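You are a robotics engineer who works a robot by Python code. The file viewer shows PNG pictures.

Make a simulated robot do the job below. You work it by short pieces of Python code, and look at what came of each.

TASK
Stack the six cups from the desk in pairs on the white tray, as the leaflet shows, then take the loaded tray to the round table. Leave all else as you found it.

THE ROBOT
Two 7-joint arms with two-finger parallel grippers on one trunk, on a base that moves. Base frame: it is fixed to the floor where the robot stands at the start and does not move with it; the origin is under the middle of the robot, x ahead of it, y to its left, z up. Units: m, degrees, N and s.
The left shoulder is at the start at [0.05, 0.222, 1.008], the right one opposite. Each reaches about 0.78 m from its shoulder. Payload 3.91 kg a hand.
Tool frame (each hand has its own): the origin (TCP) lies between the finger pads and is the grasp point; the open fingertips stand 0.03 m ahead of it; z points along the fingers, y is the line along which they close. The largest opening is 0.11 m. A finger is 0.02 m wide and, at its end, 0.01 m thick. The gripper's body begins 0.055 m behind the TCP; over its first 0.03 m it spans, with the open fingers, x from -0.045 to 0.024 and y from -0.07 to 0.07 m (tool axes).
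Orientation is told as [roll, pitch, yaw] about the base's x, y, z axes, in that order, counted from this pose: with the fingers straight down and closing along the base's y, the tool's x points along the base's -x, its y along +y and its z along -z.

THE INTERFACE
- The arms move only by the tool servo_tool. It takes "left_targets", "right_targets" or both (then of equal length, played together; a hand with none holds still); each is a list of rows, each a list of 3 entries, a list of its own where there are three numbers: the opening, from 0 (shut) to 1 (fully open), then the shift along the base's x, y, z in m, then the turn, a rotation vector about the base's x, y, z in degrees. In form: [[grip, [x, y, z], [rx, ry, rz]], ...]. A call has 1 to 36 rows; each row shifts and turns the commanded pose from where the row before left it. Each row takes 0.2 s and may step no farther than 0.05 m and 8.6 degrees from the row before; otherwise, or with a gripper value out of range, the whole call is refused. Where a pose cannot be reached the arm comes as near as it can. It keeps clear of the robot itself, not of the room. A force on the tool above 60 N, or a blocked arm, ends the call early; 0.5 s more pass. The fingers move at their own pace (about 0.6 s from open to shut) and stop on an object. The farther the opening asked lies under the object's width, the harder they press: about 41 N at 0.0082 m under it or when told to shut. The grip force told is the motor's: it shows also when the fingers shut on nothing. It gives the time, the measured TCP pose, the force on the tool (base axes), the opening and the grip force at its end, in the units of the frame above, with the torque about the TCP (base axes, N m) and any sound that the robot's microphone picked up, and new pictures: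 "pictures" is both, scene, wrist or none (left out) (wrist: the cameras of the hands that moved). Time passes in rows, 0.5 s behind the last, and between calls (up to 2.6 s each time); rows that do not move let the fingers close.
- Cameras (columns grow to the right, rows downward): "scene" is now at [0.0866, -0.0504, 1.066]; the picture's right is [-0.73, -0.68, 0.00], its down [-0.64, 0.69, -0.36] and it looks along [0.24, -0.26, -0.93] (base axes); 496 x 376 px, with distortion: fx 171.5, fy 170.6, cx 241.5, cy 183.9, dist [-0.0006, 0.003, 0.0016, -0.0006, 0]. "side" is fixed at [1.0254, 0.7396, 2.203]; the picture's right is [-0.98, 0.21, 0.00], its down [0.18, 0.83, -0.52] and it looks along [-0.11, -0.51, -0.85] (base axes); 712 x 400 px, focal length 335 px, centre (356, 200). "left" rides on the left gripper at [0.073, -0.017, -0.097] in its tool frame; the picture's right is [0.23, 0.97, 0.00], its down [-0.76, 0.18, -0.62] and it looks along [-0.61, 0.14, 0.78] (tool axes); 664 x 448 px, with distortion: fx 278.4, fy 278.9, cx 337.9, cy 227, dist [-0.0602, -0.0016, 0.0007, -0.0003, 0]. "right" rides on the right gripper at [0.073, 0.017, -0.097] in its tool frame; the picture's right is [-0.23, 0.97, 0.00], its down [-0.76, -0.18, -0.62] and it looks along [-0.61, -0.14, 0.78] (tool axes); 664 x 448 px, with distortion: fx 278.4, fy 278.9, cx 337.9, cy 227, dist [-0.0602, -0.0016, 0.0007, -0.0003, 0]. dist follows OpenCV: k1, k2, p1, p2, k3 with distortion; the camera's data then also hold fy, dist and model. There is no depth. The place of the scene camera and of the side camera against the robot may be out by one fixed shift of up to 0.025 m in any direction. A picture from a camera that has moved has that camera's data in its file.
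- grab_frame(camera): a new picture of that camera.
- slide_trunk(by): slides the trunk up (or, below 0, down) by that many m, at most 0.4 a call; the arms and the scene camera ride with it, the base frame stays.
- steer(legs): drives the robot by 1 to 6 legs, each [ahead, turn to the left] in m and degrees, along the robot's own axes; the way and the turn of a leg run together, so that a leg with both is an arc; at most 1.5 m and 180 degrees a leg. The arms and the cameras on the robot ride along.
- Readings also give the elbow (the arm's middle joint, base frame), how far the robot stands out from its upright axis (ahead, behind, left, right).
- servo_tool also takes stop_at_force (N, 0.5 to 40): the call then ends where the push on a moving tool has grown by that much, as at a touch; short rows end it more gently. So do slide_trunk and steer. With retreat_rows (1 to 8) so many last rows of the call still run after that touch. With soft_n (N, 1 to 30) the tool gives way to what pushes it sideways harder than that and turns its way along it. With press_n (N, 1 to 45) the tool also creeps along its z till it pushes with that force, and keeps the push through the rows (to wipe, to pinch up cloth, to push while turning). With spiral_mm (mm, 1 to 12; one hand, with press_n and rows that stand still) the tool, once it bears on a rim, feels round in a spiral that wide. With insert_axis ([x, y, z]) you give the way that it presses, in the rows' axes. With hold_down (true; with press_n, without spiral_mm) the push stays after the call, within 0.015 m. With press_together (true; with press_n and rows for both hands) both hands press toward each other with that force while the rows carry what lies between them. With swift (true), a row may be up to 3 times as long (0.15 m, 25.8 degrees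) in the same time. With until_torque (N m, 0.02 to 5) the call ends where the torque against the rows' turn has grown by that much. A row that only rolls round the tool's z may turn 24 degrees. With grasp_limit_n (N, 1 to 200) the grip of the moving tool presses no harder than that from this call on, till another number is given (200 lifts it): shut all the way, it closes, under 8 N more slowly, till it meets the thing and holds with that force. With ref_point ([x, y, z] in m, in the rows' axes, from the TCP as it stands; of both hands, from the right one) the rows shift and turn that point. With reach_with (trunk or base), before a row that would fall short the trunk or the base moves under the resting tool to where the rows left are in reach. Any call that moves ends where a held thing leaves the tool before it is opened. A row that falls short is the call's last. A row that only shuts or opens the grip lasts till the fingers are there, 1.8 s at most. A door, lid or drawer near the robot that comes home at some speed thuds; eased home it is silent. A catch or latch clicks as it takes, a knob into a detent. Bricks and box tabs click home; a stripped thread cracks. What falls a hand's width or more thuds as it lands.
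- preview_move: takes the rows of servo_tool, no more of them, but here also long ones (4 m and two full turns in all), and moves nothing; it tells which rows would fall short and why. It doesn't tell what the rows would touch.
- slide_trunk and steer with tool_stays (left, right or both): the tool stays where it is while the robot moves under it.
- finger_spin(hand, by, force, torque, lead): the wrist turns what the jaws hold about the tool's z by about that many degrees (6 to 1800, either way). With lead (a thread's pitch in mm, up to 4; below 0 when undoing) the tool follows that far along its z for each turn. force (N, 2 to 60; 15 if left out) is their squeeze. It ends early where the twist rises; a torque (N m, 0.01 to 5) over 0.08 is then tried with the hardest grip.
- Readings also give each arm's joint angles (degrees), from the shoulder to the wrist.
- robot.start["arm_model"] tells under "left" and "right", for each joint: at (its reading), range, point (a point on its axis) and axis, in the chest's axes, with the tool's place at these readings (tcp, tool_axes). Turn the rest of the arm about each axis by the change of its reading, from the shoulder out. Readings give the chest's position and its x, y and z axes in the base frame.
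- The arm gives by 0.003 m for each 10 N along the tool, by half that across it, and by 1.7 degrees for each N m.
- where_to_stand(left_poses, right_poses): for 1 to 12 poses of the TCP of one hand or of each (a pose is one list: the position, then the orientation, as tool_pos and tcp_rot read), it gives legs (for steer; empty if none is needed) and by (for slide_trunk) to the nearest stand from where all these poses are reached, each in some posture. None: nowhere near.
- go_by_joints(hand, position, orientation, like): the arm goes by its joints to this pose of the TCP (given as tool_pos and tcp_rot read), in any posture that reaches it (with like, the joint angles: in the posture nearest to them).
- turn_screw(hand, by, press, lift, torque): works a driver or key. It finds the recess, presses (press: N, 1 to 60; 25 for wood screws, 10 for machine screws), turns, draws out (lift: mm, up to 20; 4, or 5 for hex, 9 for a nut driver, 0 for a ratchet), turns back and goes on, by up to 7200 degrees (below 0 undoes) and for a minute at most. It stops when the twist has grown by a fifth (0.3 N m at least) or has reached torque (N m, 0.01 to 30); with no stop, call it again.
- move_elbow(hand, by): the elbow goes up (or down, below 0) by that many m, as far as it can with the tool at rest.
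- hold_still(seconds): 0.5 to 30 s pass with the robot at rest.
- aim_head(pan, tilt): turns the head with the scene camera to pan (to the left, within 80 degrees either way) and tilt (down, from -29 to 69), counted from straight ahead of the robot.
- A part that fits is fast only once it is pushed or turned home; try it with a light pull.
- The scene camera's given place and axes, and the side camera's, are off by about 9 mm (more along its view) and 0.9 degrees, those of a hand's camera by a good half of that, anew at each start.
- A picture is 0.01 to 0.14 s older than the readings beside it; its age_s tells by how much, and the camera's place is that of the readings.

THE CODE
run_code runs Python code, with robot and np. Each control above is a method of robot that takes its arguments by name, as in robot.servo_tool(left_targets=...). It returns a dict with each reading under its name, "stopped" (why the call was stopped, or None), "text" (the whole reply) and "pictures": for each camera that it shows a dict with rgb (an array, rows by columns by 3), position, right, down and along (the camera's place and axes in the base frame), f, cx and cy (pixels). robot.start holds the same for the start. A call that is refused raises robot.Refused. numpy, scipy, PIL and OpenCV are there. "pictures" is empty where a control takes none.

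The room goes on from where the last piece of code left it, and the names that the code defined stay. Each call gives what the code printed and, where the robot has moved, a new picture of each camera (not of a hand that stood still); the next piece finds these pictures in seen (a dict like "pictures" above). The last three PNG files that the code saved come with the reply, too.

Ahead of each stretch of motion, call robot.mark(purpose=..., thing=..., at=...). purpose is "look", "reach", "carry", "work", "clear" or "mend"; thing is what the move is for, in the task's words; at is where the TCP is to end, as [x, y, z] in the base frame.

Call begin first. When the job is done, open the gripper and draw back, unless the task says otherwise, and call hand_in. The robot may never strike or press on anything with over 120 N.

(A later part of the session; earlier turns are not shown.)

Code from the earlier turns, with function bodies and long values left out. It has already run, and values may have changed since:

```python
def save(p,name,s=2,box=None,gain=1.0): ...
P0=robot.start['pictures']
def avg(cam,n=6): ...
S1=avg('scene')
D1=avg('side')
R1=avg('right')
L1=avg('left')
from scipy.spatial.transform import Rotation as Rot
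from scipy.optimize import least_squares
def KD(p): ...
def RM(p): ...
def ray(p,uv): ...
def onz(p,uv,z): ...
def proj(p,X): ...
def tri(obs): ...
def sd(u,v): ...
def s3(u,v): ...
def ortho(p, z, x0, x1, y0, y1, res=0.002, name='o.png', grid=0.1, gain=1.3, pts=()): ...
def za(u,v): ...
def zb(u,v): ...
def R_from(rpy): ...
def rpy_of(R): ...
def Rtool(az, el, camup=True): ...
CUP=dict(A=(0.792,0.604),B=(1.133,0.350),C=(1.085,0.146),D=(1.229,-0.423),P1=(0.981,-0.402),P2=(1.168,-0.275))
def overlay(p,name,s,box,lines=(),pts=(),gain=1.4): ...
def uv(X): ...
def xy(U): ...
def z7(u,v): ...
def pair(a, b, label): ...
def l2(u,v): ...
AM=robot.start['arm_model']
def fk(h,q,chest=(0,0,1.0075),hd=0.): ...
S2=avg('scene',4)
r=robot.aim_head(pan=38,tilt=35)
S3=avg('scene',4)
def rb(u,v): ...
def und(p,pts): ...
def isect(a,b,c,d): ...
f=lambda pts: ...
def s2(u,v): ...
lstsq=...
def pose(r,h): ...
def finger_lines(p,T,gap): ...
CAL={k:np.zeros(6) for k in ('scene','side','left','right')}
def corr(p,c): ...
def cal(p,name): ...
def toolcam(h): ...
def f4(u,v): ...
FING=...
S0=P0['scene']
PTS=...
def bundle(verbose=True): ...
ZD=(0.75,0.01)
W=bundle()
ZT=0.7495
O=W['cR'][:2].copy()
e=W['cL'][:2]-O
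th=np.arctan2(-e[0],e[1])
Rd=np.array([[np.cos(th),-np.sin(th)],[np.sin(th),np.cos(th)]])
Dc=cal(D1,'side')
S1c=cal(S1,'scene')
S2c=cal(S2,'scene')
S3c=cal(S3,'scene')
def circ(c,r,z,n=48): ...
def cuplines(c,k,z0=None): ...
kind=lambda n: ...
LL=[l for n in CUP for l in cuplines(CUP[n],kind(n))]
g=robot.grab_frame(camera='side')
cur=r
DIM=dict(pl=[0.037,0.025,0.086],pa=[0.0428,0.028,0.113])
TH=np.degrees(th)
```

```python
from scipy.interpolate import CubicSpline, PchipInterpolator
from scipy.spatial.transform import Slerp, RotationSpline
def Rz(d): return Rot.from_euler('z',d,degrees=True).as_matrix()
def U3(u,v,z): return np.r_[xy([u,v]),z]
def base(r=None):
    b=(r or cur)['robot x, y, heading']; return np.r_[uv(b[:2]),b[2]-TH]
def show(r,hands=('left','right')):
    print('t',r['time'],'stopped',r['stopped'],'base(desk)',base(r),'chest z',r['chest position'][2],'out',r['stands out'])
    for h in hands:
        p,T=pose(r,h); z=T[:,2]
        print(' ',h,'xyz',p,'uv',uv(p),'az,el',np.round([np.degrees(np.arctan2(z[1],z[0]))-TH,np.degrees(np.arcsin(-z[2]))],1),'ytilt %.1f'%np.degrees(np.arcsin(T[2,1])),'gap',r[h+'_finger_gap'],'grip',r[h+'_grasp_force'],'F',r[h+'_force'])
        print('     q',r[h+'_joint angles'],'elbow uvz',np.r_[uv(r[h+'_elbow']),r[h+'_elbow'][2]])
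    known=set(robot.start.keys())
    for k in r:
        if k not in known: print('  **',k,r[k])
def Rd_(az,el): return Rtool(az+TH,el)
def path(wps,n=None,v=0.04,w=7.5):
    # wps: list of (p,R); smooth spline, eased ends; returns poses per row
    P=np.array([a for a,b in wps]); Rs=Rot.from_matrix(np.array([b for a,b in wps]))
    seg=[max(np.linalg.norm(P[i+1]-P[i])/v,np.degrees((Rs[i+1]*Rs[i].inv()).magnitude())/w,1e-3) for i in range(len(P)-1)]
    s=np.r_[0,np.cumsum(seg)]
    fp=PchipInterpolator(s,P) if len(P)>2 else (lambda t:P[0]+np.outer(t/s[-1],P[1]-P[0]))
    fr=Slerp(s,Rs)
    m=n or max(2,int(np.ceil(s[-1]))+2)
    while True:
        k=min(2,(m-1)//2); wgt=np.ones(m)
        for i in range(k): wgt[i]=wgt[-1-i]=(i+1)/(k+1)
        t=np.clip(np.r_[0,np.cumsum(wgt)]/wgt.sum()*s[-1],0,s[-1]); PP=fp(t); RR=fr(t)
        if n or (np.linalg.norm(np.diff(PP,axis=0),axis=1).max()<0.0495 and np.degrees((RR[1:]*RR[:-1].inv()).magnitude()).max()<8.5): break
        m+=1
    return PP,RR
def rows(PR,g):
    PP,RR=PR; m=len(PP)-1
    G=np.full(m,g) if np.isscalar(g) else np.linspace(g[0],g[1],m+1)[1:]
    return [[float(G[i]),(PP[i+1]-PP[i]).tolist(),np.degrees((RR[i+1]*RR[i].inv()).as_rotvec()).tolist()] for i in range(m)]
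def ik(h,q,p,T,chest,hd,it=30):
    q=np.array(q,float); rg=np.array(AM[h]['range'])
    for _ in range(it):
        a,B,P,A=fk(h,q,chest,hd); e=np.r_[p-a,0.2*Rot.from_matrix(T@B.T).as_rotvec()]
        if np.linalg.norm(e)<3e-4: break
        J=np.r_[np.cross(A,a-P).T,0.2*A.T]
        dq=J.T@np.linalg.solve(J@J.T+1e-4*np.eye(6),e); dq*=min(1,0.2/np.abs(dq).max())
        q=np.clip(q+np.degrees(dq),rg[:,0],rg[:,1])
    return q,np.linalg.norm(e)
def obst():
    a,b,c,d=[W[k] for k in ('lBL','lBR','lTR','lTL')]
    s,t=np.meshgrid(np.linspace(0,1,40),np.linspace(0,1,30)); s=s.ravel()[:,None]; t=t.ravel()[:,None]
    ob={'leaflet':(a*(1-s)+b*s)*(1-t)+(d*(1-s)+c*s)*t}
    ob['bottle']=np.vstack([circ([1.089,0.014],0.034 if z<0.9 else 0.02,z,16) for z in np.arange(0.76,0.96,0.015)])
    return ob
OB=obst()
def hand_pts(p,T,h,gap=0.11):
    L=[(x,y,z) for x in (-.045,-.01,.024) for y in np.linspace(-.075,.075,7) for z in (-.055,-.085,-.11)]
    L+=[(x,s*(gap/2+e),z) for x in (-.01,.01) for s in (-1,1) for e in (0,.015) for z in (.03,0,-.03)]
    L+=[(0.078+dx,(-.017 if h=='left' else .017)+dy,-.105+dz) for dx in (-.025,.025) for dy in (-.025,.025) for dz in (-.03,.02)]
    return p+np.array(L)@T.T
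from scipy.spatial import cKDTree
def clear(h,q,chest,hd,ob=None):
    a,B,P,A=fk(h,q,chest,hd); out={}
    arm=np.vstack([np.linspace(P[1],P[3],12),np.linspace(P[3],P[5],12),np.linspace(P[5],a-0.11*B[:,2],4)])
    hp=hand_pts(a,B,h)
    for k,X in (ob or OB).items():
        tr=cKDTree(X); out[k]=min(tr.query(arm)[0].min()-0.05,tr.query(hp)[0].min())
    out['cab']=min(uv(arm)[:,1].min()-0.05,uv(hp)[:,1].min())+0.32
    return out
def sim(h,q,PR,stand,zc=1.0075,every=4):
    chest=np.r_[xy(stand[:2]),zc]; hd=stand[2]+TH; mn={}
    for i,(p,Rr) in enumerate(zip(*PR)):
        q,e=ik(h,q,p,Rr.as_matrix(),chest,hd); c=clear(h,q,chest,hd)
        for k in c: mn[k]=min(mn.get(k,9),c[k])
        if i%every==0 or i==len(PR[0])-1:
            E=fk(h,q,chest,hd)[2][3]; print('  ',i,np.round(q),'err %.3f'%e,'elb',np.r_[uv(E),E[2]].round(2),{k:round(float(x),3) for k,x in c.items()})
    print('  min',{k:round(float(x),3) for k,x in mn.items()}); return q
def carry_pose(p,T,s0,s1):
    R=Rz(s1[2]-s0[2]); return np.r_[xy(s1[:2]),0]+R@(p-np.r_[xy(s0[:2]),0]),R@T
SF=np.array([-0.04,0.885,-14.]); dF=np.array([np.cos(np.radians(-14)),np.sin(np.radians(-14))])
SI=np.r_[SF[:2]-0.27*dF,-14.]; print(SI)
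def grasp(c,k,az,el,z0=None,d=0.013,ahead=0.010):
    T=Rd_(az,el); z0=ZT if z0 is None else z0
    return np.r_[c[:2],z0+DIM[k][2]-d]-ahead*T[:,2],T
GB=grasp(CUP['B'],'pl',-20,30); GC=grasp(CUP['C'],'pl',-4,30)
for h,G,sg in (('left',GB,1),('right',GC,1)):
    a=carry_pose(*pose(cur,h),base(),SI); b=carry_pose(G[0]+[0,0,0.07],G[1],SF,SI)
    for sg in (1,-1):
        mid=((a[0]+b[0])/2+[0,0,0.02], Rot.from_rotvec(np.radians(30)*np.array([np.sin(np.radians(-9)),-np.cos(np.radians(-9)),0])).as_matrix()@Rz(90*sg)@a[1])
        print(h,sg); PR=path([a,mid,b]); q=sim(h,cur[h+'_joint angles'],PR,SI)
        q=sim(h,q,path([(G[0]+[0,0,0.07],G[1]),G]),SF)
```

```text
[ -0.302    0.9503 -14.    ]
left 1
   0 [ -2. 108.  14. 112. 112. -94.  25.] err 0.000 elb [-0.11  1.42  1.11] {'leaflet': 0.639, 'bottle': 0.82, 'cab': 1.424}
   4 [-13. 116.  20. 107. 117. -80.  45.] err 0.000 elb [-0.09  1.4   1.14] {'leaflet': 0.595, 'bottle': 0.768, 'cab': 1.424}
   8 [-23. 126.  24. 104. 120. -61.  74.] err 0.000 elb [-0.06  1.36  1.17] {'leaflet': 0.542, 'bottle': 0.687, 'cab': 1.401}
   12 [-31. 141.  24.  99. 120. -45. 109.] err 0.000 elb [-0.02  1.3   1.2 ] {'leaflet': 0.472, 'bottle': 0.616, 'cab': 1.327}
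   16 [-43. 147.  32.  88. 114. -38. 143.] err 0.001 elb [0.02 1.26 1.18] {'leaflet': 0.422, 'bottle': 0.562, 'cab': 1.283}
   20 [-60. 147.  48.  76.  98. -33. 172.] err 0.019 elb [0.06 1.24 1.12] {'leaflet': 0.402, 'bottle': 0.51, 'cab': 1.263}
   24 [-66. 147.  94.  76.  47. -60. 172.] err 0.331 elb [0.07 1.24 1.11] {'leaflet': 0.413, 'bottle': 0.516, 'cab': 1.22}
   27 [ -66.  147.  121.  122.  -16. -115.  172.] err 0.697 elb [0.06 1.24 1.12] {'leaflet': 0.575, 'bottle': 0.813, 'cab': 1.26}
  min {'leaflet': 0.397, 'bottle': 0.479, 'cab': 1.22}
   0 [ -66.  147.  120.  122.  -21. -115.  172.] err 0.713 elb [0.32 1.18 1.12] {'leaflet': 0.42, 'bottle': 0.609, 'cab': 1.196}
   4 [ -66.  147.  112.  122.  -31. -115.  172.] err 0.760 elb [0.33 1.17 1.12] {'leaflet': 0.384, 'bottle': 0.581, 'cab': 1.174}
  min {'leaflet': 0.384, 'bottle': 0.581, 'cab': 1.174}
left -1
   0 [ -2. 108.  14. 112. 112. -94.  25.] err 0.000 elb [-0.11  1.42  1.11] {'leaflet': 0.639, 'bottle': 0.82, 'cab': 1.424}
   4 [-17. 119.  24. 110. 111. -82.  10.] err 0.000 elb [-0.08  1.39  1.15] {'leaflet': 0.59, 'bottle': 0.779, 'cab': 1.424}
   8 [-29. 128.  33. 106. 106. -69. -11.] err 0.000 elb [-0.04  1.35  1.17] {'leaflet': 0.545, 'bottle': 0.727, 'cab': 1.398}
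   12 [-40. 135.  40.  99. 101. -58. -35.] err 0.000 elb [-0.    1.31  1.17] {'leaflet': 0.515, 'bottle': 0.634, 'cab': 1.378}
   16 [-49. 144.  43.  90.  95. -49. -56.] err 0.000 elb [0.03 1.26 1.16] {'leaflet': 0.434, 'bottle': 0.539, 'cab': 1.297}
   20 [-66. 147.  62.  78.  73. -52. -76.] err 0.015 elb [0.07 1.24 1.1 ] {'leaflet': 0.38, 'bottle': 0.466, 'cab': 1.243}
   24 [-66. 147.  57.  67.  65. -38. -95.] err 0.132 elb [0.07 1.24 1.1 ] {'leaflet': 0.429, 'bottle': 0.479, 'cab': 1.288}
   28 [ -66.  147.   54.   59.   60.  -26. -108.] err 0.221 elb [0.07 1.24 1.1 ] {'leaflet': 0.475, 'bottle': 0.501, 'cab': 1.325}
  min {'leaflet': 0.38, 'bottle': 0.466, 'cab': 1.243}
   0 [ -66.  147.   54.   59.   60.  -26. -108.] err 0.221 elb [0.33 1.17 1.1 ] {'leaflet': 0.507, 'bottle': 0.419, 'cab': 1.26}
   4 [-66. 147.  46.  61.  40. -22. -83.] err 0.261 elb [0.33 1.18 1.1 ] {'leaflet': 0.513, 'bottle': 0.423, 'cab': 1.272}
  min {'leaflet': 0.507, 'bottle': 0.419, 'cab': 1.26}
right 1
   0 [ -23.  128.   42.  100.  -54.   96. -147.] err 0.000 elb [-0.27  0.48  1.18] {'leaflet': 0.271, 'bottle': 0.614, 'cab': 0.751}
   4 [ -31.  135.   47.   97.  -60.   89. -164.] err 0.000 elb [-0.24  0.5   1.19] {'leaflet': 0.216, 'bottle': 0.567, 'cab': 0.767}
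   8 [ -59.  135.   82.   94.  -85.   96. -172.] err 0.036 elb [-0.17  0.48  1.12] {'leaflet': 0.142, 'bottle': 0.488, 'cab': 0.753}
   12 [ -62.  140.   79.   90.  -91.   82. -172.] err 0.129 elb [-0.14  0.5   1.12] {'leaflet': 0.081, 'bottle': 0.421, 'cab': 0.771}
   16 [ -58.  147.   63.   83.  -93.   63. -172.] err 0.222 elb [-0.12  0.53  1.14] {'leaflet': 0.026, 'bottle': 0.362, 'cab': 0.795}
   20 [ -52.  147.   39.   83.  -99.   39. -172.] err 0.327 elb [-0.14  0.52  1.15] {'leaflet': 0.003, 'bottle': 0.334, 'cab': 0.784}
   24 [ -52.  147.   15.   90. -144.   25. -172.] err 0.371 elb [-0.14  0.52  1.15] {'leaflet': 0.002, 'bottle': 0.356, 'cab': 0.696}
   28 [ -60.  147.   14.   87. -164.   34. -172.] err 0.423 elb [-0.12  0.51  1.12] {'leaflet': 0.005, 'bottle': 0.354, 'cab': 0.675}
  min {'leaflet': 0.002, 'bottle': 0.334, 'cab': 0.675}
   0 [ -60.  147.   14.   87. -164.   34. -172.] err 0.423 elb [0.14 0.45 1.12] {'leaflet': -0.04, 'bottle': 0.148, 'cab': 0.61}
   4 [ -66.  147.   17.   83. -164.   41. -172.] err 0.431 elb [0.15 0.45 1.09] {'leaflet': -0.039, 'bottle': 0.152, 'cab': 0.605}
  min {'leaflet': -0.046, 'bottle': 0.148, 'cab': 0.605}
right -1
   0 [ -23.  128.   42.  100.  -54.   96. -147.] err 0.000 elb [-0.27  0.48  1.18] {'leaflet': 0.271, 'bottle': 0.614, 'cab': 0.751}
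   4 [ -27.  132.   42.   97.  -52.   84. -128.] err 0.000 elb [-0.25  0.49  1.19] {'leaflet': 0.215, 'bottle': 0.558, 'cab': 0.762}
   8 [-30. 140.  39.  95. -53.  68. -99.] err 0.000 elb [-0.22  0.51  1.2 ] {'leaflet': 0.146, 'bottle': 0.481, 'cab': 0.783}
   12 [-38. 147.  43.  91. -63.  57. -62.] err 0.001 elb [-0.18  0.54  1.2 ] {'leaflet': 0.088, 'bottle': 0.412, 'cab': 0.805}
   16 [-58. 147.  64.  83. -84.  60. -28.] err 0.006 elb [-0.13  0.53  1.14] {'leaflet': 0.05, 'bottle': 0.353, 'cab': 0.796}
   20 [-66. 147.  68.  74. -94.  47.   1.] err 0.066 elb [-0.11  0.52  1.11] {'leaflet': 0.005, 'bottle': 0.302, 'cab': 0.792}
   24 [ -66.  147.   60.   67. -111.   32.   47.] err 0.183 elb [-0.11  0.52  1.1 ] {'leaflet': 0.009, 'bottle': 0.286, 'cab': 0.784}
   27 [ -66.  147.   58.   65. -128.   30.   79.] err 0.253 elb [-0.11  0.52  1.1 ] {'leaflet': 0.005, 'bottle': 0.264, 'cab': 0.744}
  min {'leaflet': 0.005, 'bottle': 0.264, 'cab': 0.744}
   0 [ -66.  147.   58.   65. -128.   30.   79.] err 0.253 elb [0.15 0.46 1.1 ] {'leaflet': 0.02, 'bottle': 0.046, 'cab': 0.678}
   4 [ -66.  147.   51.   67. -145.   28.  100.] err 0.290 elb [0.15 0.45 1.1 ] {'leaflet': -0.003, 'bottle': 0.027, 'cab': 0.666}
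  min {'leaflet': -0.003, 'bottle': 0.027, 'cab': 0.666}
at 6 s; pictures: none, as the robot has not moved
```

```python
def swivel(h,q):
    a,B,P,A=fk(h,q); n=P[5]-P[1]; n/=np.linalg.norm(n); e=P[3]-P[1]; e-=n*(e@n)
    d=np.array([0,0,-1.]); d-=n*(d@n); d/=np.linalg.norm(d); o=np.cross(n,d)*(1 if h=='left' else -1)
    return np.degrees(np.arctan2(e@o,e@d))
def iks(h,p,T,stand,zc,sw,q0):
    chest=np.r_[xy(stand[:2]),zc]; hd=stand[2]+TH
    def f(q):
        a,B,P,A=fk(h,q,chest,hd)
        return np.r_[p-a,0.2*Rot.from_matrix(T@B.T).as_rotvec(),0.001*((swivel(h,q)-sw+180)%360-180)]
    lo=np.full(7,-400.);lo[3]=8
    s=least_squares(f,q0,bounds=(lo,np.full(7,400.)),xtol=1e-6,ftol=1e-6,max_nfev=60); return s.x,np.linalg.norm(s.fun)
def wrap(a): return (a+180)%360-180
def flip(q): q=np.array(q,float); q[4]=wrap(q[4]+180); q[5]=-q[5]; q[6]=wrap(q[6]+180); return q
def scan(h,G,stand,zc,sws,q0=(50,20,-20,50,30,-30,-150)):
    for sw in sws:
        q,e=iks(h,*G,stand,zc,sw,np.array(q0,float)); q0=q.copy(); q=wrap(q)
        if q[5]>0: q=flip(q)
        chest=np.r_[xy(stand[:2]),zc]; hd=stand[2]+TH; E=fk(h,q,chest,hd)[2][3]
        print('  sw',sw,np.round(q),np.round(flip(q)[4:]),'e %.3f'%e,'elb',np.r_[uv(E),E[2]].round(2),{k:round(float(x),3) for k,x in clear(h,q,chest,hd).items()})
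print(swivel('left',cur['left_joint angles']),swivel('right',cur['right_joint angles']))
TC=np.array([0.513,0.360]); TA=-2.7
def spot(a,b): return TC+Rz(TA)[:2,:2]@np.array([a,b])
SP=dict(far=spot(0.042,-0.063),near=spot(-0.042,-0.063),paper=spot(0,0.062))
print({k:uv(x) for k,x in SP.items()})
ST=np.r_[SF[:2]-0.34*dF,-14.]; print(ST)
sws=(0,20,40,60,90)
print('B');scan('left',GB,SF,1.0075,sws)
print('C');scan('right',GC,SF,1.0075,sws)
print('B place');scan('left',grasp(SP['far'],'pl',-25,30),ST,1.0075,sws)
print('C place');scan('right',grasp(SP['near'],'pl',8,30),ST,1.0075,sws)
SR=np.array([-0.176,-0.05,-80]); dR=np.array([np.cos(np.radians(-80)),np.sin(np.radians(-80))]); ST2=np.r_[SR[:2]-1.33*dR,-80]
sws=(-60,-40,-20,0,20,40,60,90,140)
q0=(0,60,-60,50,30,-30,-150)
print('P1');scan('left',grasp(CUP['P1'],'pa',25,35),SR,1.15,sws,q0)
print('P2');scan('left',grasp(CUP['P2'],'pa',30,25),SR,1.0075,sws,q0)
print('D');scan('left',grasp(CUP['D'],'pl',12,25),SR,1.0075,sws,q0)
print('P place');scan('left',grasp(SP['paper'],'pa',-30,30),ST2,1.2,sws)
print('D place');scan('left',grasp(SP['near'],'pl',-28,25,z0=0.78),ST2,1.2,sws)
```

```text
ottle': 0.544, 'cab': 1.081}
  sw 40 [  43.   11.  -53.  105.   -1.  -78. -133.] [179.  78.  47.] e 0.000 elb [-0.05  1.16  0.8 ] {'leaflet': 0.211, 'bottle': 0.544, 'cab': 1.081}
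  sw 60 [  57.   19.  -69.  105.    8.  -77. -116.] [-172.   77.   64.] e 0.000 elb [-0.01  1.19  0.86] {'leaflet': 0.211, 'bottle': 0.544, 'cab': 1.081}
  sw 90 [ 82.  22. -97. 105.  19. -71. -92.] [-161.   71.   88.] e 0.000 elb [0.03 1.19 0.96] {'leaflet': 0.211, 'bottle': 0.544, 'cab': 1.081}
C place
  sw 0 [  12.   -7.  -29.  125.   -7.  -78. -174.] [173.  78.   6.] e 0.000 elb [-0.29  0.76  0.72] {'leaflet': 0.239, 'bottle': 0.59, 'cab': 1.01}
  sw 20 [  21.    8.  -39.  125.   -2.  -80. -156.] [178.  80.  24.] e 0.000 elb [-0.26  0.68  0.74] {'leaflet': 0.239, 'bottle': 0.59, 'cab': 0.953}
  sw 40 [  34.   20.  -52.  125.    4.  -79. -138.] [-176.   79.   42.] e 0.000 elb [-0.23  0.61  0.78] {'leaflet': 0.239, 'bottle': 0.59, 'cab': 0.884}
  sw 60 [  51.   28.  -69.  125.    9.  -77. -120.] [-171.   77.   60.] e 0.000 elb [-0.2   0.57  0.84] {'leaflet': 0.239, 'bottle': 0.59, 'cab': 0.836}
  sw 90 [ 81.  31. -99. 125.  15. -72. -92.] [-165.   72.   88.] e 0.000 elb [-0.16  0.54  0.96] {'leaflet': 0.239, 'bottle': 0.59, 'cab': 0.813}
P1
  sw -60 [-135.  154.  -60.  104.  -13.  -50.  133.] [167.  50. -47.] e 0.000 elb [ 0.23 -0.21  0.96] {'leaflet': 0.102, 'bottle': 0.327, 'cab': 0.062}
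  sw -40 [-150.  161.  -67.  104.  -13.  -54.  153.] [167.  54. -27.] e 0.000 elb [ 0.19 -0.17  0.91] {'leaflet': 0.102, 'bottle': 0.327, 'cab': 0.102}
  sw -20 [-166.  166.  -75.  104.  -12.  -58.  172.] [168.  58.  -8.] e 0.000 elb [ 0.15 -0.11  0.87] {'leaflet': 0.101, 'bottle': 0.327, 'cab': 0.16}
  sw 0 [ 179.  169.  -84.  104.   -9.  -60. -170.] [171.  60.  10.] e 0.000 elb [ 0.13 -0.04  0.86] {'leaflet': 0.088, 'bottle': 0.327, 'cab': 0.209}
  sw 20 [ 163.  169.  -94.  104.   -6.  -62. -152.] [174.  62.  28.] e 0.000 elb [0.11 0.03 0.87] {'leaflet': 0.054, 'bottle': 0.327, 'cab': 0.209}
  sw 40 [ 148.  167. -104.  104.   -2.  -63. -134.] [178.  63.  46.] e 0.000 elb [0.11 0.1  0.91] {'leaflet': 0.012, 'bottle': 0.327, 'cab': 0.209}
  sw 60 [ 132.  162. -112.  104.    3.  -63. -116.] [-177.   63.   64.] e 0.000 elb [0.13 0.16 0.96] {'leaflet': -0.016, 'bottle': 0.327, 'cab': 0.209}
  sw 90 [ 110.  151. -122.  104.    8.  -61.  -89.] [-172.   61.   91.] e 0.000 elb [0.17 0.2  1.05] {'leaflet': -0.036, 'bottle': 0.327, 'cab': 0.209}
  sw 140 [  69.  128. -127.  104.   13.  -53.  -43.] [-167.   53.  137.] e 0.000 elb [0.26 0.14 1.2 ] {'leaflet': 0.038, 'bottle': 0.327, 'cab': 0.209}
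P2
  sw -60 [-149.  111.  -58.   45.  -44.  -30.  163.] [136.  30. -17.] e 0.000 elb [ 0.34 -0.05  0.92] {'leaflet': 0.136, 'bottle': 0.194, 'cab': 0.209}
  sw -40 [-166.  115.  -62.   45.  -35.  -35.  174.] [145.  35.  -6.] e 0.000 elb [ 0.33 -0.03  0.9 ] {'leaflet': 0.124, 'bottle': 0.194, 'cab': 0.209}
  sw -20 [ 179.  118.  -67.   45.  -25.  -39. -175.] [155.  39.   5.] e 0.000 elb [ 0.32 -0.    0.88] {'leaflet': 0.106, 'bottle': 0.194, 'cab': 0.209}
  sw 0 [ 165.  121.  -73.   45.  -15.  -42. -164.] [165.  42.  16.] e 0.000 elb [0.31 0.03 0.88] {'leaflet': 0.081, 'bottle': 0.194, 'cab': 0.209}
  sw 20 [ 151.  123.  -79.   45.   -5.  -43. -152.] [175.  43.  28.] e 0.000 elb [0.3  0.06 0.88] {'leaflet': 0.054, 'bottle': 0.194, 'cab': 0.209}
  sw 40 [ 137.  124.  -87.   45.    5.  -43. -141.] [-175.   43.   39.] e 0.000 elb [0.29 0.08 0.9 ] {'leaflet': 0.026, 'bottle': 0.194, 'cab': 0.209}
  sw 60 [ 124.  124.  -94.   45.   15.  -42. -130.] [-165.   42.   50.] e 0.000 elb [0.28 0.11 0.92] {'leaflet': 0.001, 'bottle': 0.194, 'cab': 0.209}
  sw 90 [ 103.  122. -104.   45.   30.  -37. -113.] [-150.   37.   67.] e 0.000 elb [0.29 0.12 0.97] {'leaflet': -0.021, 'bottle': 0.194, 'cab': 0.209}
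  sw 140 [  67.  115. -119.   45.   52.  -25.  -85.] [-128.   25.   95.] e 0.000 elb [0.31 0.09 1.04] {'leaflet': 0.003, 'bottle': 0.193, 'cab': 0.209}
D
  sw -60 [-136.  118.  -73.   40.  -32.  -29.  150.] [148.  29. -30.] e 0.000 elb [ 0.33 -0.09  0.92] {'leaflet': 0.165, 'bottle': 0.355, 'cab': 0.177}
  sw -40 [-150.  119.  -80.   40.  -24.  -32.  163.] [156.  32. -17.] e 0.000 elb [ 0.33 -0.07  0.89] {'leaflet': 0.154, 'bottle': 0.355, 'cab': 0.195}
  sw -20 [-163.  120.  -87.   40.  -15.  -34.  175.] [165.  34.  -5.] e 0.000 elb [ 0.32 -0.05  0.88] {'leaflet': 0.14, 'bottle': 0.355, 'cab': 0.209}
  sw 0 [-177.  120.  -94.   40.   -6.  -35. -173.] [174.  35.   7.] e 0.000 elb [ 0.32 -0.02  0.88] {'leaflet': 0.12, 'bottle': 0.355, 'cab': 0.209}
  sw 20 [ 170.  119. -101.   40.    3.  -36. -161.] [-177.   36.   19.] e 0.000 elb [0.31 0.   0.88] {'leaflet': 0.099, 'bottle': 0.355, 'cab': 0.209}
  sw 40 [ 156.  118. -108.   40.   12.  -35. -149.] [-168.   35.   31.] e 0.000 elb [0.31 0.03 0.89] {'leaflet': 0.077, 'bottle': 0.355, 'cab': 0.209}
  sw 60 [ 142.  115. -114.   40.   20.  -33. -137.] [-160.   33.   43.] e 0.000 elb [0.31 0.05 0.92] {'leaflet': 0.059, 'bottle': 0.355, 'cab': 0.209}
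  sw 90 [ 119.  110. -121.   40.   33.  -28. -119.] [-147.   28.   61.] e 0.000 elb [0.32 0.06 0.96] {'leaflet': 0.041, 'bottle': 0.355, 'cab': 0.209}
  sw 140 [  65.  102. -116.   40.   48.  -17.  -84.] [-132.   17.   96.] e 0.000 elb [0.33 0.03 1.02] {'leaflet': 0.059, 'bottle': 0.355, 'cab': 0.209}
P place
  sw -60 [ 34. -33.  81. 112.   3. -37. 130.] [-177.   37.  -50.] e 0.000 elb [-0.29  1.08  0.99] {'leaflet': 0.348, 'bottle': 0.638, 'cab': 1.212}
  sw -40 [ 17. -27.  61. 112.  -9. -37. 158.] [171.  37. -22.] e 0.000 elb [-0.28  1.14  0.94] {'leaflet': 0.348, 'bottle': 0.638, 'cab': 1.212}
  sw -20 [   3.  -17.   44.  112.  -18.  -41. -176.] [162.  41.   4.] e 0.000 elb [-0.25  1.21  0.91] {'leaflet': 0.348, 'bottle': 0.638, 'cab': 1.212}
  sw 0 [  -7.   -4.   30.  112.  -23.  -47. -154.] [157.  47.  26.] e 0.000 elb [-0.19  1.27  0.9 ] {'leaflet': 0.348, 'bottle': 0.638, 'cab': 1.212}
  sw 20 [ -14.   11.   19.  112.  -25.  -54. -134.] [155.  54.  46.] e 0.000 elb [-0.13  1.31  0.91] {'leaflet': 0.348, 'bottle': 0.638, 'cab': 1.212}
  sw 40 [ -18.   26.    9.  112.  -24.  -61. -116.] [156.  61.  64.] e 0.000 elb [-0.06  1.34  0.94] {'leaflet': 0.348, 'bottle': 0.638, 'cab': 1.212}
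  sw 60 [-19.  43.  -2. 112. -20. -67. -99.] [160.  67.  81.] e 0.000 elb [0.01 1.34 0.99] {'leaflet': 0.348, 'bottle': 0.638, 'cab': 1.212}
  sw 90 [ -8.  66. -30. 112. -12. -75. -73.] [168.  75. 107.] e 0.000 elb [0.08 1.3  1.07] {'leaflet': 0.348, 'bottle': 0.638, 'cab': 1.212}
  sw 140 [  96.   62. -158.  112.    5.  -77.  -30.] [-175.   77.  150.] e 0.000 elb [0.1  1.15 1.2 ] {'leaflet': 0.348, 'bottle': 0.638, 'cab': 1.212}
D place
  sw -60 [  29.  -36.   58.   95.  -54.  -19. -169.] [126.  19.  11.] e 0.000 elb [-0.31  1.09  0.98] {'leaflet': 0.264, 'bottle': 0.627, 'cab': 1.094}
  sw -40 [  16.  -26.   38.   95.  -58.  -31. -149.] [122.  31.  31.] e 0.000 elb [-0.28  1.14  0.94] {'leaflet': 0.264, 'bottle': 0.627, 'cab': 1.094}
  sw -20 [   9.  -13.   22.   95.  -56.  -44. -136.] [124.  44.  44.] e 0.000 elb [-0.23  1.18  0.91] {'leaflet': 0.264, 'bottle': 0.627, 'cab': 1.094}
  sw 0 [   5.    1.    7.   95.  -50.  -56. -124.] [130.  56.  56.] e 0.000 elb [-0.17  1.2   0.91] {'leaflet': 0.264, 'bottle': 0.627, 'cab': 1.094}
  sw 20 [   5.   15.   -6.   95.  -42.  -67. -112.] [138.  67.  68.] e 0.000 elb [-0.1   1.22  0.91] {'leaflet': 0.264, 'bottle': 0.627, 'cab': 1.094}
  sw 40 [  9.  29. -22.  95. -33. -76. -99.] [147.  76.  81.] e 0.000 elb [-0.03  1.22  0.94] {'leaflet': 0.264, 'bottle': 0.627, 'cab': 1.094}
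  sw 60 [ 18.  42. -41.  95. -22. -83. -86.] [158.  83.  94.] e 0.000 elb [0.02 1.2  0.98] {'leaflet': 0.264, 'bottle': 0.627, 'cab': 1.094}
  sw 90 [ 46.  52. -82.  95.  -4. -88. -64.] [176.  88. 116.] e 0.000 elb [0.07 1.15 1.06] {'leaflet': 0.264, 'bottle': 0.627, 'cab': 1.094}
  sw 140 [  91.   35. -150.   95.   27.  -81.  -28.] [-153.   81.  152.] e 0.000 elb [0.03 1.03 1.19] {'leaflet': 0.264, 'bottle': 0.627, 'cab': 1.094}
at 6 s; pictures: none, as the robot has not moved
```

```python
print(swivel('left',cur['left_joint angles']),swivel('right',cur['right_joint angles']))
print({k:uv(x) for k,x in SP.items()},SI,ST)
sws=(0,20,40,60,90)
print('B');scan('left',GB,SF,1.0075,sws)
print('C');scan('right',GC,SF,1.0075,sws)
HB=carry_pose(GB[0]+[0,0,0.07],GB[1],SF,SI); HC=carry_pose(GC[0]+[0,0,0.07],GC[1],SF,SI)
print('C hover at F');scan('right',(GC[0]+[0,0,0.07],GC[1]),SF,1.0075,sws)
for h,Hh in (('left',HB),('right',HC)):
  for back in (0.0,0.15,0.25):
    G=(Hh[0]-np.r_[Rd@dF*back,0]+[0,0,0.03*(back>0)],Hh[1])
    q1,e=iks(h,*G,SI,1.0075,25,np.array((50,20,-20,50,30,-30,-150.)))
    q0=np.array(cur[h+'_joint angles']); chest=np.r_[xy(SI[:2]),1.0075]; hd=SI[2]+TH
    X=np.array([fk(h,q0+(q1-q0)*t,chest,hd)[0] for t in np.linspace(0,1,21)])
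    d=X[-1]-X[0]; d/=np.linalg.norm(d); dev=np.linalg.norm(np.cross(X-X[0],d),axis=1).max()
    cl=min(clear(h,q0+(q1-q0)*t,chest,hd)['leaflet'] for t in np.linspace(0,1,21))
    print(h,back,q1.round(),'dev %.2f zmin %.2f leaflet %.3f'%(dev,X[:,2].min(),cl),'elb z',fk(h,q1,chest,hd)[2][3][2].round(3))
```

```text
98.36723655158417 110.02300347743615
{'far': array([0.1641, 0.8342]), 'near': array([0.0809, 0.8461]), 'paper': array([0.1402, 0.9639])} [ -0.302    0.9503 -14.    ] [ -0.3699   0.9673 -14.    ]
B
  sw 0 [  63.   -6.   -3.   37.   -1.  -40. -179.] [179.  40.   1.] e 0.000 elb [0.32 0.99 0.89] {'leaflet': 0.375, 'bottle': 0.233, 'cab': 1.078}
  sw 20 [  65.    0.  -22.   37.   11.  -39. -169.] [-169.   39.   11.] e 0.000 elb [0.33 1.02 0.9 ] {'leaflet': 0.384, 'bottle': 0.233, 'cab': 1.078}
  sw 40 [  68.    5.  -41.   37.   22.  -38. -159.] [-158.   38.   21.] e 0.000 elb [0.34 1.03 0.91] {'leaflet': 0.388, 'bottle': 0.233, 'cab': 1.078}
  sw 60 [  73.    9.  -61.   37.   33.  -35. -150.] [-147.   35.   30.] e 0.000 elb [0.35 1.05 0.93] {'leaflet': 0.389, 'bottle': 0.233, 'cab': 1.078}
  sw 90 [  82.   12.  -91.   37.   50.  -28. -136.] [-130.   28.   44.] e 0.000 elb [0.36 1.06 0.96] {'leaflet': 0.39, 'bottle': 0.233, 'cab': 1.078}
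C
  sw 0 [  61.  -11.   -6.   39.   -4.  -41. -176.] [176.  41.   4.] e 0.000 elb [0.23 0.65 0.89] {'leaflet': 0.05, 'bottle': 0.028, 'cab': 0.883}
  sw 20 [  63.   -5.  -25.   39.    7.  -41. -165.] [-173.   41.   15.] e 0.000 elb [0.23 0.62 0.89] {'leaflet': 0.026, 'bottle': 0.028, 'cab': 0.883}
  sw 40 [  67.    0.  -44.   39.   18.  -40. -155.] [-162.   40.   25.] e 0.000 elb [0.23 0.6  0.9 ] {'leaflet': 0.007, 'bottle': 0.028, 'cab': 0.871}
  sw 60 [  72.    4.  -63.   39.   29.  -37. -145.] [-151.   37.   35.] e 0.000 elb [0.23 0.58 0.92] {'leaflet': -0.005, 'bottle': 0.028, 'cab': 0.853}
  sw 90 [  82.    7.  -92.   39.   45.  -31. -131.] [-135.   31.   49.] e 0.000 elb [0.24 0.57 0.96] {'leaflet': -0.009, 'bottle': 0.028, 'cab': 0.842}
C hover at F
  sw 0 [  67.  -12.   -5.   44.   -3.  -51. -176.] [177.  51.   4.] e 0.000 elb [0.24 0.65 0.91] {'leaflet': 0.051, 'bottle': 0.03, 'cab': 0.883}
  sw 20 [  68.   -5.  -23.   44.    9.  -50. -167.] [-171.   50.   13.] e 0.000 elb [0.24 0.62 0.92] {'leaflet': 0.026, 'bottle': 0.03, 'cab': 0.883}
  sw 40 [  72.    1.  -42.   44.   21.  -48. -157.] [-159.   48.   23.] e 0.000 elb [0.24 0.59 0.93] {'leaflet': 0.006, 'bottle': 0.03, 'cab': 0.864}
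  sw 60 [  78.    6.  -61.   44.   34.  -45. -148.] [-146.   45.   32.] e 0.000 elb [0.24 0.57 0.95] {'leaflet': -0.006, 'bottle': 0.03, 'cab': 0.844}
  sw 90 [  89.    9.  -90.   44.   52.  -37. -136.] [-128.   37.   44.] e 0.000 elb [0.24 0.56 1.  ] {'leaflet': -0.007, 'bottle': 0.03, 'cab': 0.832}
left 0.0 [  70.    2.  -26.   41.   15.  -48. -168.] dev 0.23 zmin 0.80 leaflet 0.316 elb z 0.924
left 0.15 [  48.   12.  -24.   98.   11.  -81. -159.] dev 0.15 zmin 0.82 leaflet 0.315 elb z 0.827
left 0.25 [  38.   14.  -23.  123.    9.  -95. -155.] dev 0.13 zmin 0.82 leaflet 0.334 elb z 0.791
right 0.0 [  69.   -3.  -28.   44.   12.  -50. -164.] dev 0.35 zmin 0.87 leaflet -0.046 elb z 0.918
right 0.15 [  49.    5.  -29.   98.    7.  -82. -156.] dev 0.24 zmin 0.92 leaflet 0.004 elb z 0.827
right 0.25 [  40.    7.  -32.  122.    3.  -97. -152.] dev 0.18 zmin 0.92 leaflet 0.055 elb z 0.793
at 6 s; pictures: none, as the robot has not moved
```

```python
def rob(stand,X): return stand[:2]+np.atleast_2d(X)@Rz(stand[2])[:2,:2].T
for SFx in ([-0.04,0.885,-14],[-0.035,0.90,-14],[-0.035,0.90,-17],[-0.04,0.89,-16]):
  SFx=np.array(SFx,float); print(SFx,'wheel corner',rob(SFx,[0.025,0.21]))
  for azC,el in ((-15,28),(-22,28)):
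    out=[]
    for h,n,az in (('left','B',-20),('right','C',azC)):
        G=grasp(CUP[n],'pl',az,el); sh=np.r_[xy(rob(SFx,[0.05,0.222 if h=='left' else -0.222])[0]),1.0075]
        out.append(np.linalg.norm(G[0]-0.19*G[1][:,2]-sh).round(3))
    cl=[]
    for sw in (20,50,90):
        q,e=iks('right',G[0]+[0,0,0.05],G[1],SFx,1.0075,sw,np.array((50,20,-20,50,30,-30,-150.)))
        cl.append(round(clear('right',q,np.r_[xy(SFx[:2]),1.0075],SFx[2]+TH)['leaflet'],3))
    print('   ',azC,el,'wrist dist',out,'leaflet',cl,q.round())
```

```text
[ -0.04    0.885 -14.   ] wheel corner [[0.0351 1.0827]]
    -15 28 wrist dist [np.float64(0.566), np.float64(0.568)] leaflet [np.float64(0.044), np.float64(0.017), np.float64(0.011)] [  86.    4.  -91.   41.   36.  -44. -117.]
    -22 28 wrist dist [np.float64(0.566), np.float64(0.576)] leaflet [np.float64(0.061), np.float64(0.038), np.float64(0.033)] [  86.   -1.  -91.   35.   33.  -48. -112.]
[ -0.035   0.9   -14.   ] wheel corner [[0.0401 1.0977]]
    -15 28 wrist dist [np.float64(0.567), np.float64(0.563)] leaflet [np.float64(0.047), np.float64(0.016), np.float64(0.01)] [  86.    7.  -91.   44.   36.  -44. -116.]
    -22 28 wrist dist [np.float64(0.567), np.float64(0.57)] leaflet [np.float64(0.062), np.float64(0.035), np.float64(0.029)] [  86.    3.  -91.   40.   33.  -49. -111.]
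[ -0.035   0.9   -17.   ] wheel corner [[0.0503 1.0935]]
    -15 28 wrist dist [np.float64(0.555), np.float64(0.575)] leaflet [np.float64(0.057), np.float64(0.034), np.float64(0.027)] [  86.    0.  -91.   36.   39.  -40. -120.]
    -22 28 wrist dist [np.float64(0.555), np.float64(0.582)] leaflet [np.float64(0.074), np.float64(0.056), np.float64(0.051)] [  86.   -5.  -91.   29.   36.  -45. -115.]
[ -0.04   0.89 -16.  ] wheel corner [[0.0419 1.085 ]]
    -15 28 wrist dist [np.float64(0.56), np.float64(0.576)] leaflet [np.float64(0.053), np.float64(0.031), np.float64(0.025)] [  86.   -0.  -91.   35.   39.  -41. -120.]
    -22 28 wrist dist [np.float64(0.56), np.float64(0.584)] leaflet [np.float64(0.072), np.float64(0.055), np.float64(0.05)] [  86.   -6.  -91.   28.   36.  -45. -115.]
at 6 s; pictures: none, as the robot has not moved
```

```python
def arc(s,leg):
    d,t=leg; a=np.radians(s[2]); tr=np.radians(t)
    c=d*np.sinc(tr/2/np.pi)
    return np.array([s[0]+c*np.cos(a+tr/2),s[1]+c*np.sin(a+tr/2),s[2]+t])
def plan3(s,g,a1,a2,x0):
    def L(x): return [[a1,x[0]],[x[1],0.],[a2,x[2]]]
    def f(x):
        q=s
        for l in L(x): q=arc(q,l)
        return (q-g)*[1,1,0.01]
    x=least_squares(f,x0).x; return [[float(a),float(b)] for a,b in L(x)]
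def drive(legs,**k):
    global cur
    cur=robot.steer(legs=legs,**k); show(cur); return cur
SF=np.array([-0.035,0.895,-14.5]); dF=np.array([np.cos(np.radians(SF[2])),np.sin(np.radians(SF[2]))])
SI=np.r_[SF[:2]-0.32*dF,SF[2]]
GB=grasp(CUP['B'],'pl',-20,28); GC=grasp(CUP['C'],'pl',-22,28)
legs=plan3(base(),SI,0.06,0.06,[85,0.3,-95]); print(SI,legs)
robot.mark(purpose="reach",thing="two plastic cups",at=GB[0].round(3).tolist())
drive(legs)
```

```text
[ -0.3448   0.9751 -14.5   ] [[0.06, 97.18313212088603], [0.3149198728265896, 0.0], [0.06, -106.21851799539678]]
t 16.4 stopped None base(desk) [ -0.3445   0.9796 -12.7646] chest z 1.0091 out [0.435, 0.293, 0.572, 0.524]
  left xyz [0.4179 0.7396 0.9429] uv [0.0729 1.2894] az,el [-5.5 90. ] ytilt 0.0 gap 0.1099 grip 0.1 F [0.1, 0.6, -0.2]
     q [-2.0, 108.3, 14.3, 111.9, 111.5, -94.0, 25.3] elbow uvz [-0.1633  1.4533  1.1024]
  right xyz [0.3733 0.0344 1.0277] uv [-0.0386  0.5917] az,el [-13.   89.9] ytilt 0.0 gap 0.1101 grip 0.0 F [-0.7, 0.6, -0.7]
     q [-23.2, 127.6, 42.2, 99.8, -53.9, 95.6, -147.2] elbow uvz [-0.3138  0.5076  1.1774]
at 16 s; pictures: scene, right, left, side
```

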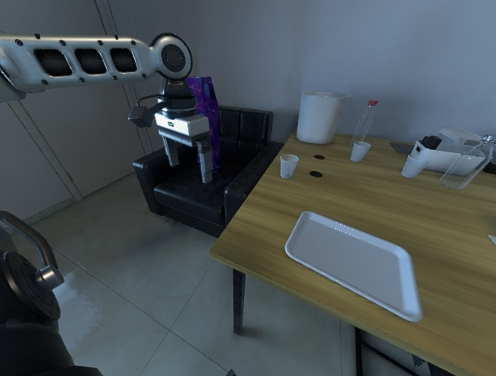

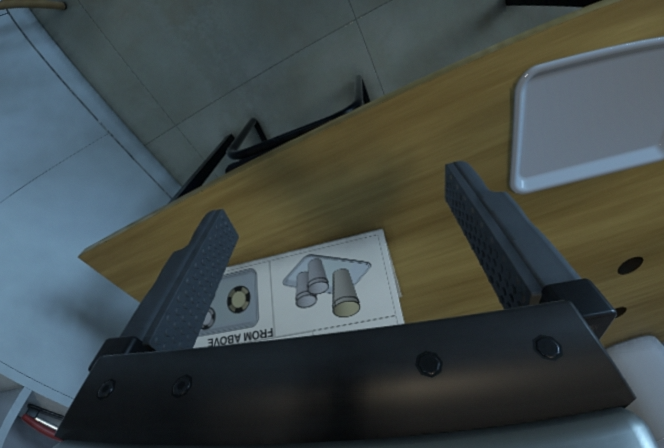

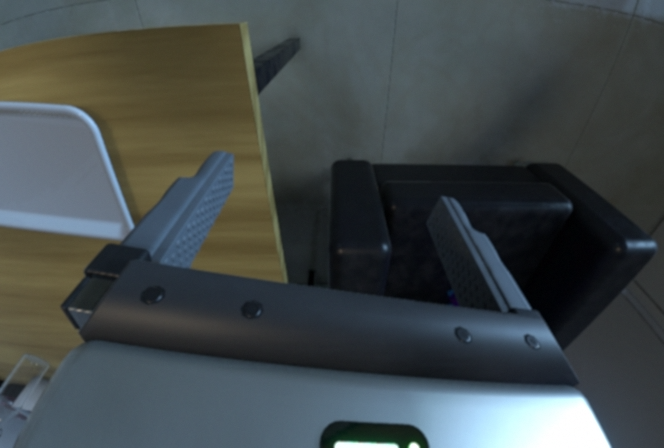

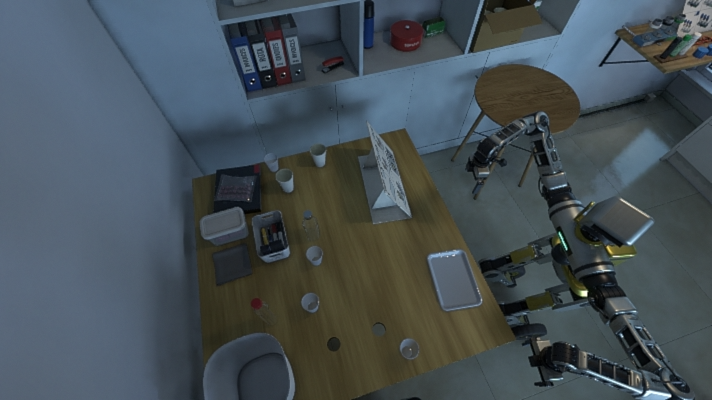

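```python
S4=avg('scene',4); D2=avg('side',4); R2=avg('right',4); L2=avg('left',4); r2=cur
def rrect(c,ang,a,b,rad,z,n=8):
    P=[]
    for k,(sx,sy) in enumerate(((1,1),(-1,1),(-1,-1),(1,-1))):
        for t in np.linspace(k*np.pi/2,(k+1)*np.pi/2,n): P.append([sx*(a-rad)+rad*np.cos(t),sy*(b-rad)+rad*np.sin(t)])
    P.append(P[0]); P=np.array(P); Q=[P[0]]
    for x,y in zip(P[:-1],P[1:]): Q+=list(np.linspace(x,y,2+int(np.linalg.norm(x-y)/0.01))[1:])
    Q=np.array(Q)@Rz(ang)[:2,:2].T+c; return np.c_[Q,np.full(len(Q),z)]
def desklines():
    c=[U3(0,0,ZT),U3(0,1.2,ZT),U3(1.2,1.2,ZT)]
    return [np.linspace(c[0],c[1],60),np.linspace(c[1],c[2],60)]
LL=desklines()+[rrect(TC,TA,0.09,0.128,0.025,0.767)]+[l for n in 'ABC' for l in cuplines(CUP[n],'pl')]
overlay(cal(S4,'scene'),'a.png',5,(200,120,470,340),LL)
overlay(cal(L2,'left'),'b.png',4,(0,0,330,290),LL)
save(D2,'c.png',7,(465,180,675,370),1.7)
```

```text
at 16 s; pictures: a.png, b.png, c.png
```

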